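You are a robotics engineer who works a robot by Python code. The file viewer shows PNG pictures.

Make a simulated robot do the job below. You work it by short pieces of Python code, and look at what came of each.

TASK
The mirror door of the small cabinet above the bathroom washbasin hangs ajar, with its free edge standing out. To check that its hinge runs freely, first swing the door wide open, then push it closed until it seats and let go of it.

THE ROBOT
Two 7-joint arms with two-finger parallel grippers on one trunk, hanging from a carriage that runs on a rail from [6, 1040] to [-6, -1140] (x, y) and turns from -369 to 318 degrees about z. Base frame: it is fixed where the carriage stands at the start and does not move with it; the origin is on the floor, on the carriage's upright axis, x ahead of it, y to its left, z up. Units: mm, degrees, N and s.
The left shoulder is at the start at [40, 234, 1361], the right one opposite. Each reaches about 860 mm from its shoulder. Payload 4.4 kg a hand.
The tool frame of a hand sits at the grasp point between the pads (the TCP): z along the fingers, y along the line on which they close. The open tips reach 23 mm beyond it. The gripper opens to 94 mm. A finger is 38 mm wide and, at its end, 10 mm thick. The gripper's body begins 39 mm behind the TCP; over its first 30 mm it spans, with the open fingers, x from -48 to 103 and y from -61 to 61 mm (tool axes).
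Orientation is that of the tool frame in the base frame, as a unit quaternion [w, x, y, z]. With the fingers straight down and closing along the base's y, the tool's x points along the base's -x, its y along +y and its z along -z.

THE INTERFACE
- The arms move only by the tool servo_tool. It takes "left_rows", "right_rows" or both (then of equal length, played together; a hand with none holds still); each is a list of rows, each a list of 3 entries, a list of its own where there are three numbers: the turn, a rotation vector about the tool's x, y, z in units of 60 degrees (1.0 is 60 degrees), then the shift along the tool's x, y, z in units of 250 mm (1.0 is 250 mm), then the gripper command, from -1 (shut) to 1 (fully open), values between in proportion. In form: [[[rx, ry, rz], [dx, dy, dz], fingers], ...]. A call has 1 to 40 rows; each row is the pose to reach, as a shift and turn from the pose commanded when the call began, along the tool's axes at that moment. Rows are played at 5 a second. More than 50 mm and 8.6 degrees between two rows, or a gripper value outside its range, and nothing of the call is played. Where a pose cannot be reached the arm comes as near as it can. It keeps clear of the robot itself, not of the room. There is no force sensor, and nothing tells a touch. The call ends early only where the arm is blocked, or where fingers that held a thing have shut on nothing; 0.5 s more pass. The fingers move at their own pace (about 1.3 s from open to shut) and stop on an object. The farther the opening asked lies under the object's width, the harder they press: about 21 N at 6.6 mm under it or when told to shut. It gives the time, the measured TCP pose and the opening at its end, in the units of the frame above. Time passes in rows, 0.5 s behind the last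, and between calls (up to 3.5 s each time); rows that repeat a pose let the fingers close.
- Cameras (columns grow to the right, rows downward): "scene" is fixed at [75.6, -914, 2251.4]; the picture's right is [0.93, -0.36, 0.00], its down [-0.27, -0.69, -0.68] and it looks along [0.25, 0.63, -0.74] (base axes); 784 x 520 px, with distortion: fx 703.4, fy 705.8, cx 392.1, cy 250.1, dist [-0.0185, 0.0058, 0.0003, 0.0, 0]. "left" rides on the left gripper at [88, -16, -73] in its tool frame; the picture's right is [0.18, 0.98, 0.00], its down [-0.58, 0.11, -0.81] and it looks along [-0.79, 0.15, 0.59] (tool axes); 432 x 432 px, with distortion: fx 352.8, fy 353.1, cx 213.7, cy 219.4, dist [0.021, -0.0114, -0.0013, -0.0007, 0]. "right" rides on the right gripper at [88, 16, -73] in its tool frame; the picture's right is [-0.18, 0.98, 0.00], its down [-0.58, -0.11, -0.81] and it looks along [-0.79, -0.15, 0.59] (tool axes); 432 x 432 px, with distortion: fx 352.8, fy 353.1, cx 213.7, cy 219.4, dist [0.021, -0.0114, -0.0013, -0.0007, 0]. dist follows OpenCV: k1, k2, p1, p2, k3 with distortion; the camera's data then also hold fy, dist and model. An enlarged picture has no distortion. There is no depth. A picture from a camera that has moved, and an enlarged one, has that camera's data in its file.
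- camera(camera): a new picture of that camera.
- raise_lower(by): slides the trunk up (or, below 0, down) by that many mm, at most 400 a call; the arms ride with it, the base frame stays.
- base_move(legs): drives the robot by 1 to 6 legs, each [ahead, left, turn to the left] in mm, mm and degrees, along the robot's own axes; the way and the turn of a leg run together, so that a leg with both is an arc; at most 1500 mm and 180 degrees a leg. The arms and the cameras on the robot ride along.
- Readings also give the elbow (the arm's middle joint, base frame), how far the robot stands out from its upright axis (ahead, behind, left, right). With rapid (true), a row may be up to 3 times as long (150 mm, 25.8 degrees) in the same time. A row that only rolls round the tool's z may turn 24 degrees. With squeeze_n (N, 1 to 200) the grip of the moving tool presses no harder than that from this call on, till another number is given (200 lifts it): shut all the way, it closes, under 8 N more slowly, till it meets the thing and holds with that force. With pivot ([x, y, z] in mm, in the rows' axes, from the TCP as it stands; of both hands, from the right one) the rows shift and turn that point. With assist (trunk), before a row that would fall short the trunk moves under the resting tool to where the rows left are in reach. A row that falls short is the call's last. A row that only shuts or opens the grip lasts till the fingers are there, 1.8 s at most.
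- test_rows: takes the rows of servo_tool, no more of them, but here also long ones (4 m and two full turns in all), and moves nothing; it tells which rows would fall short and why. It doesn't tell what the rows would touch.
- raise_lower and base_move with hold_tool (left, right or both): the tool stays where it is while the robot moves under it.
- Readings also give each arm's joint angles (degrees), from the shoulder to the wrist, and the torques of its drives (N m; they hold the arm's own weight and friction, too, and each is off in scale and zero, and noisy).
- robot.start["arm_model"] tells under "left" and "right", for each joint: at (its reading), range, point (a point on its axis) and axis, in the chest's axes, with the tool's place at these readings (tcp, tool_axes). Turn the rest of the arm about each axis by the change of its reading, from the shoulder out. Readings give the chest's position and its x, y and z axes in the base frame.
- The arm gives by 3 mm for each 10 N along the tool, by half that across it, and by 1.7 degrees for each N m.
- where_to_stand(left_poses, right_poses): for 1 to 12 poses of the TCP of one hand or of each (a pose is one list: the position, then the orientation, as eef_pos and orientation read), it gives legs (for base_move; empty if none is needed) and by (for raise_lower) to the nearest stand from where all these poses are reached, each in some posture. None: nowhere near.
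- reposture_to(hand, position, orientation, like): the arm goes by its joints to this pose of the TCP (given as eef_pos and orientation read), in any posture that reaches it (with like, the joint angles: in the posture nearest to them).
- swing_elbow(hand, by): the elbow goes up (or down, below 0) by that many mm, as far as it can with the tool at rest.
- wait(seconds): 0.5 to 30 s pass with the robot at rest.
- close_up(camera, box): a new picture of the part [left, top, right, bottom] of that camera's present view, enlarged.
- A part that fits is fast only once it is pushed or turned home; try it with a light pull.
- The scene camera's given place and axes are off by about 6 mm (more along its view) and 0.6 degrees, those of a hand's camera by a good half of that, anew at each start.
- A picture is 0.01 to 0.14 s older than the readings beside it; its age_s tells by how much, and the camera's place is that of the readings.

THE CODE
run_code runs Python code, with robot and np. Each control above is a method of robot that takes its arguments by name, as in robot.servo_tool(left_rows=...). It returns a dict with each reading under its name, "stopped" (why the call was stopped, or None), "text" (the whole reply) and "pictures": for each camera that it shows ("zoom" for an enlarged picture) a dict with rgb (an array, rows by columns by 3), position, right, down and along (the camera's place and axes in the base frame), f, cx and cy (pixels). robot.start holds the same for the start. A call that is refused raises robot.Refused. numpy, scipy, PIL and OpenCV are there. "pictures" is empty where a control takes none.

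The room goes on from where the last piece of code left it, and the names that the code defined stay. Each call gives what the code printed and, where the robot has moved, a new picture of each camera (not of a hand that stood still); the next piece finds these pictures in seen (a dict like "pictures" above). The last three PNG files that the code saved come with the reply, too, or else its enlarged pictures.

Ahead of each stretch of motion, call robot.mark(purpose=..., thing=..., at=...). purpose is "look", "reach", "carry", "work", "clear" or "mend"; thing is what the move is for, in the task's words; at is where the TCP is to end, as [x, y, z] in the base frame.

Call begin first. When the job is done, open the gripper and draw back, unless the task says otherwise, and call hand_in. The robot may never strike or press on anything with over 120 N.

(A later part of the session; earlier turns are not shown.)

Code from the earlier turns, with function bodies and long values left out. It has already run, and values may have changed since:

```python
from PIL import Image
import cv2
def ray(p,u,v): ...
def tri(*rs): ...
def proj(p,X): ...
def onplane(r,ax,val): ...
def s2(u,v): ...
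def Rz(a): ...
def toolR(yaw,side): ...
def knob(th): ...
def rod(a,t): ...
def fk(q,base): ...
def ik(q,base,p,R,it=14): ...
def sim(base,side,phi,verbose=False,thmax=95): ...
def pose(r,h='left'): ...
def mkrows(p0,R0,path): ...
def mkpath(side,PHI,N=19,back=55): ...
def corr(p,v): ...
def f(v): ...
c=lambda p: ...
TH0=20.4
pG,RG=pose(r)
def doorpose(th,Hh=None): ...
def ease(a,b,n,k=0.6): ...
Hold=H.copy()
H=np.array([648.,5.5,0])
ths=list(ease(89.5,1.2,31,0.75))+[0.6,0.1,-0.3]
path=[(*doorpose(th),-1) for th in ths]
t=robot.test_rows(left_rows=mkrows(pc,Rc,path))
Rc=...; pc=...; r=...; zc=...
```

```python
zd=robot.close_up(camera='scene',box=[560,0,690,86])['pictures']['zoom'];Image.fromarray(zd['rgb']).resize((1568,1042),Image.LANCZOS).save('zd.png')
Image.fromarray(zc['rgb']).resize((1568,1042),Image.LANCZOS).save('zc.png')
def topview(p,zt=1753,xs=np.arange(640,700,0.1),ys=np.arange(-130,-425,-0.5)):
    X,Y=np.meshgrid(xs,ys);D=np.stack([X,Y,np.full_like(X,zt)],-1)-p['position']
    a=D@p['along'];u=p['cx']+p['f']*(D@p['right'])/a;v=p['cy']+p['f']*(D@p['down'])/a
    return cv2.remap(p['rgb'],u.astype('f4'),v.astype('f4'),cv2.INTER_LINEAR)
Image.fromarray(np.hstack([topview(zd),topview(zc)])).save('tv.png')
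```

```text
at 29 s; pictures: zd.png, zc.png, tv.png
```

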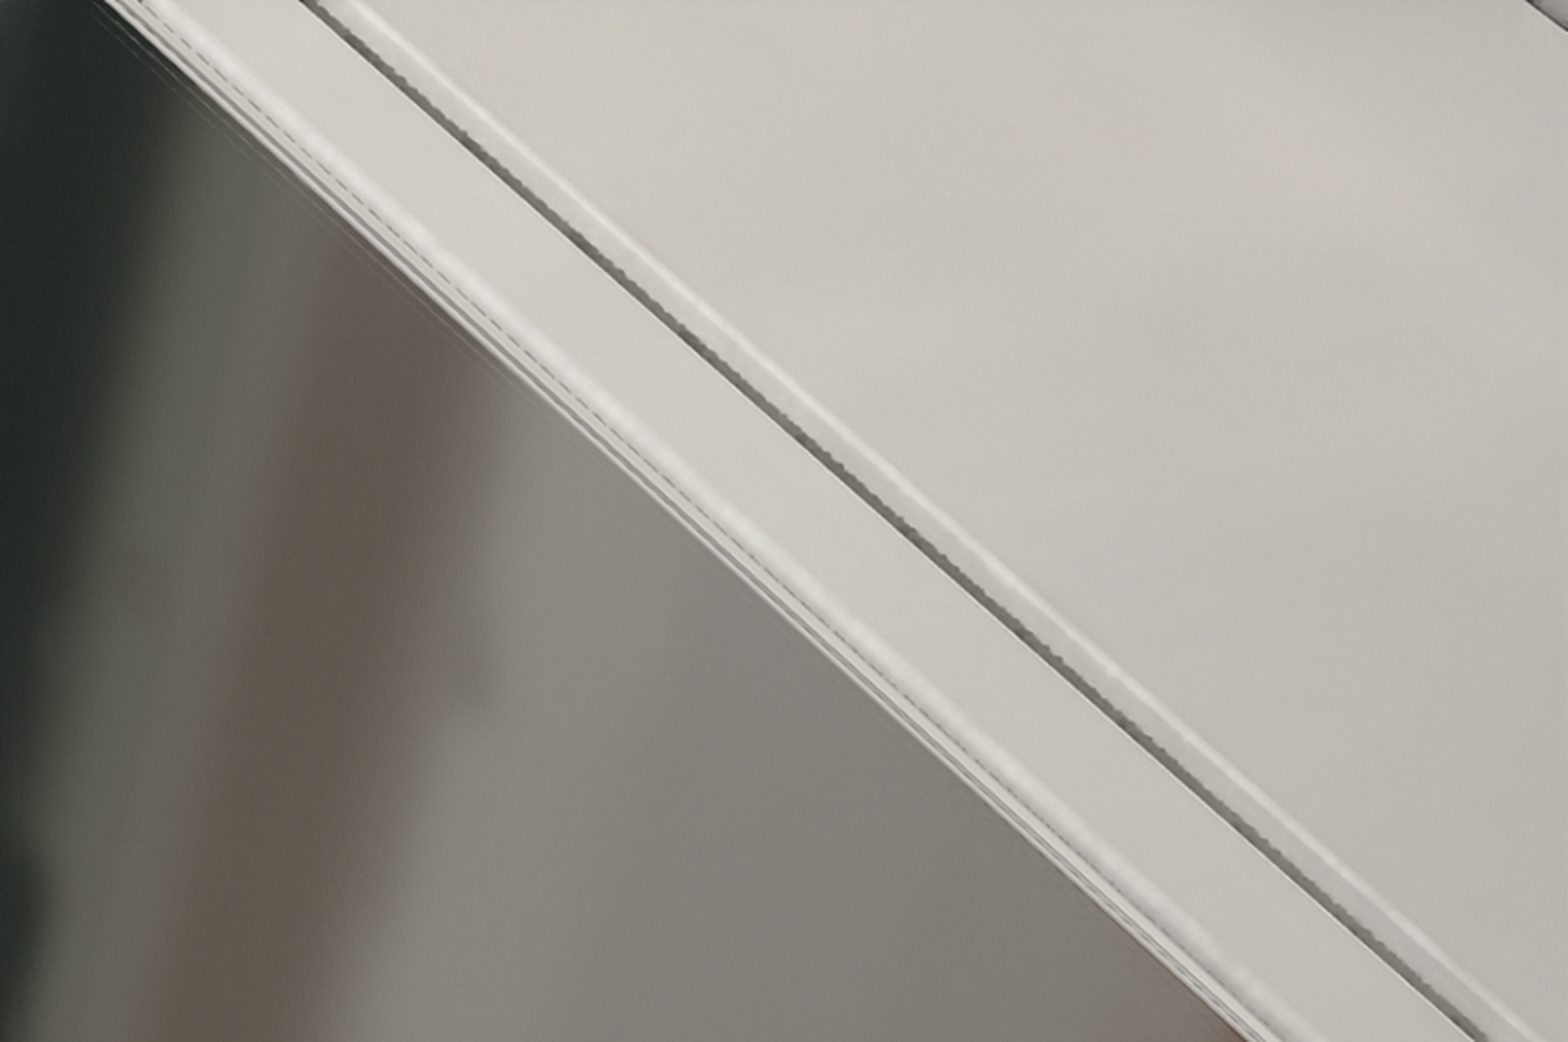

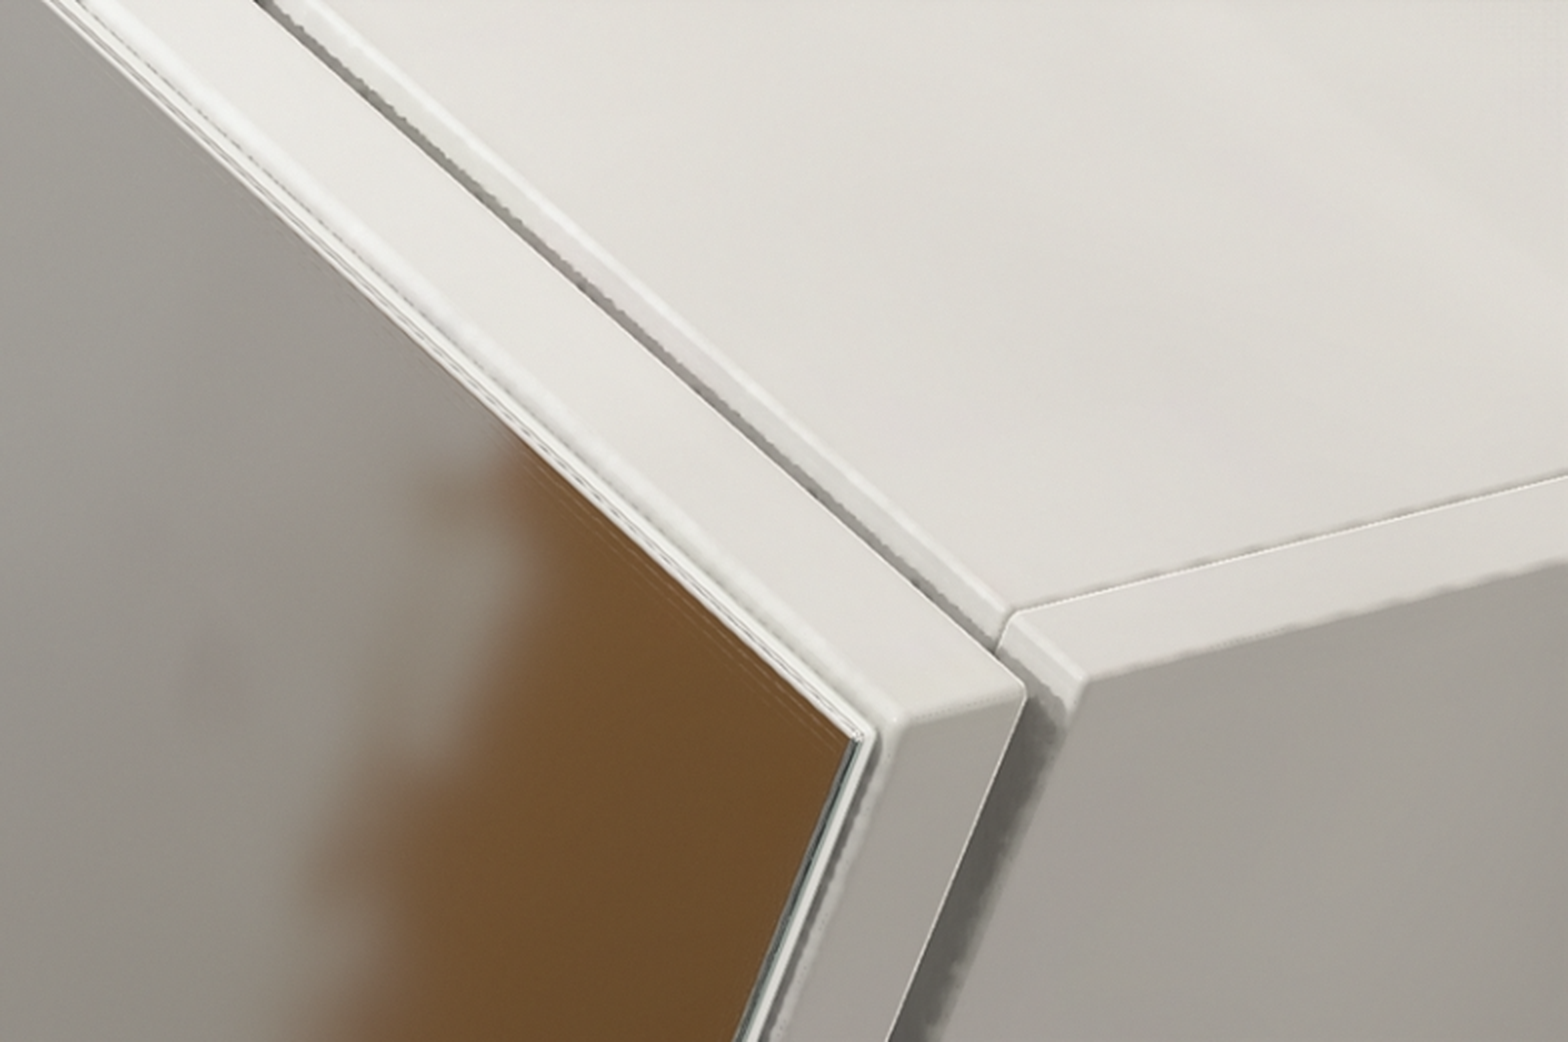

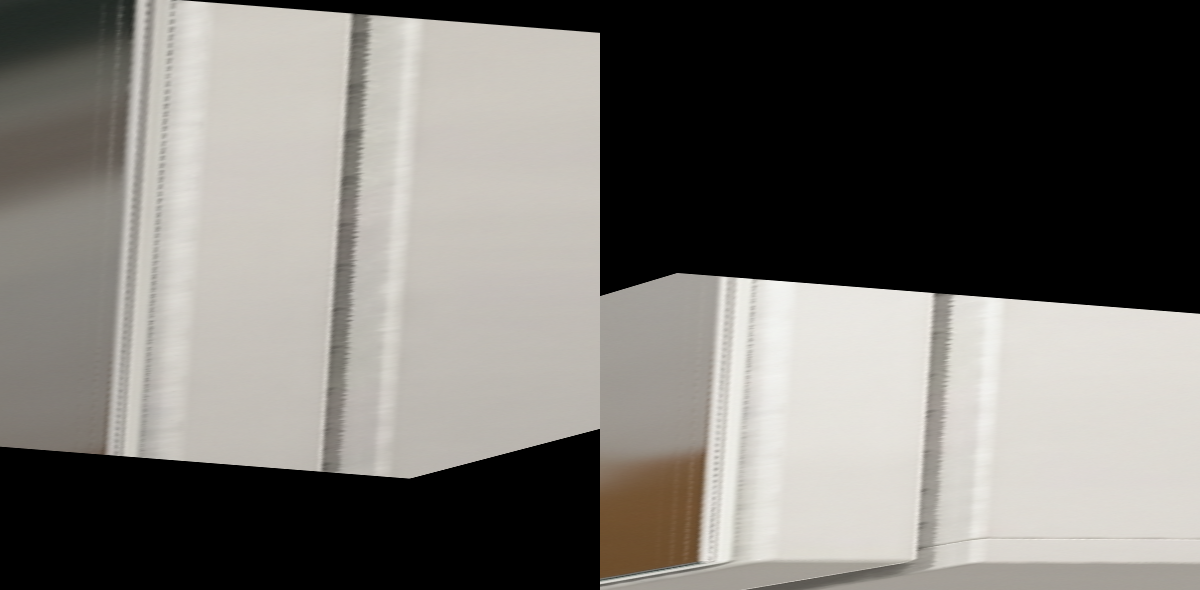

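```python
pr=pc+np.array([-4.2,0,0]);zz=Rc[:,2]
path=[(pr,Rc,-1),(pr,Rc,0.2)]+[(pr-zz*d,Rc,1) for d in ease(0,140,8,0.7)]
t=robot.test_rows(left_rows=mkrows(pc,Rc,path));print(t['text'])
if 'every row' in t['text']:
    robot.mark(purpose='clear',thing='mirror door',at=path[-1][0].tolist())
    r=robot.servo_tool(left_rows=mkrows(pc,Rc,path));print(r['text'])
    zc2=robot.close_up(camera='scene',box=[620,50,750,136])['pictures']['zoom'];Image.fromarray(zc2['rgb']).save('zc.png')
    Image.fromarray(np.vstack([topview(zc)[300:],topview(zc2)[300:]])).save('tv.png')
```

```text
every row is in reach
time: 31.6
left_eef_pos: [477.5, -385.8, 1266.3]
left_orientation: [0.536, -0.536, 0.46, -0.463]
left_grip_width: 93.5
left_joint angles: [43.2, -12.8, -72.6, 106.2, -38.1, -80.7, 146.8]
left_joint torques: [13.4, -9.72, 4.29, 5.64, -0.86, 0.58, -0.01]
left_elbow: [200.6, -148.8, 1104.9]
right_eef_pos: [474.6, -590.6, 1446.1]
right_orientation: [0.001, -0.236, 0.972, 0.0]
right_grip_width: 94.0
right_joint angles: [2.3, 116.1, 24.8, 118.0, -53.9, 99.1, -143.7]
right_joint torques: [6.53, 14.18, 7.28, -3.92, 0.01, -0.02, -0.1]
right_elbow: [310.4, -865.6, 1538.0]
left joints allow a turn about the tool's z of: [360.0, -30.0]
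trunk travel left (down, up): [-498.0, 272.0]
robot x, y, heading: [-1.0, -390.2, 27.1]
stands out: [457.0, 94.0, 303.0, 648.0]
chest position: [-2.1, -390.4, 1361.7]
chest axes: [[0.8892, 0.4576, 0.0], [-0.4576, 0.8892, -0.0001], [0.0, 0.0, 1.0]]
at 32 s; pictures: scene, left, zc.png, tv.png
```

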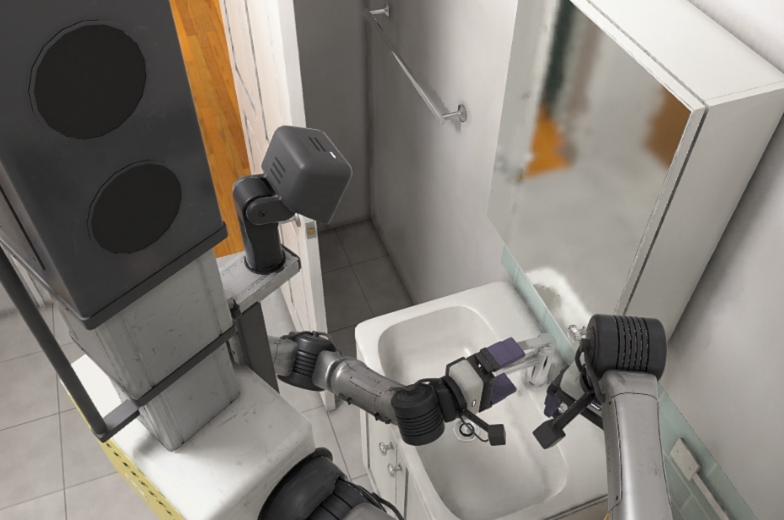

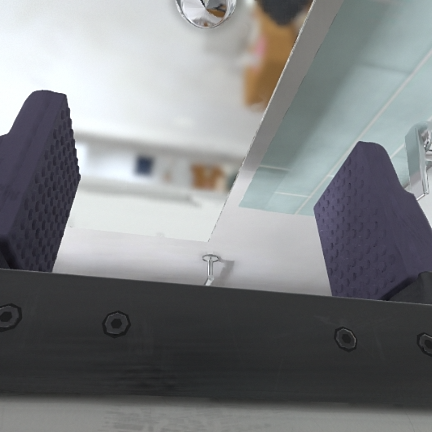

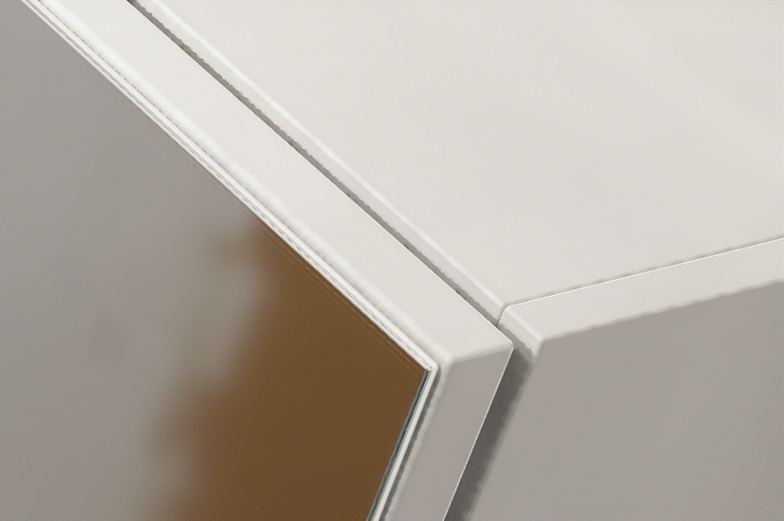

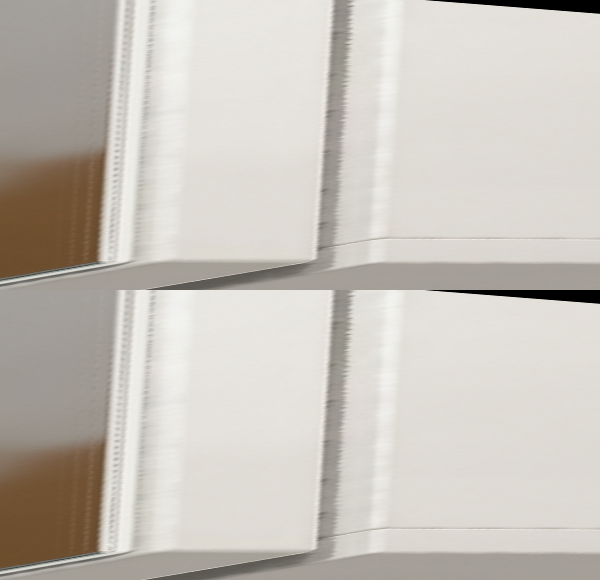

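Request:
hand_in()

```text
Handed in.
```

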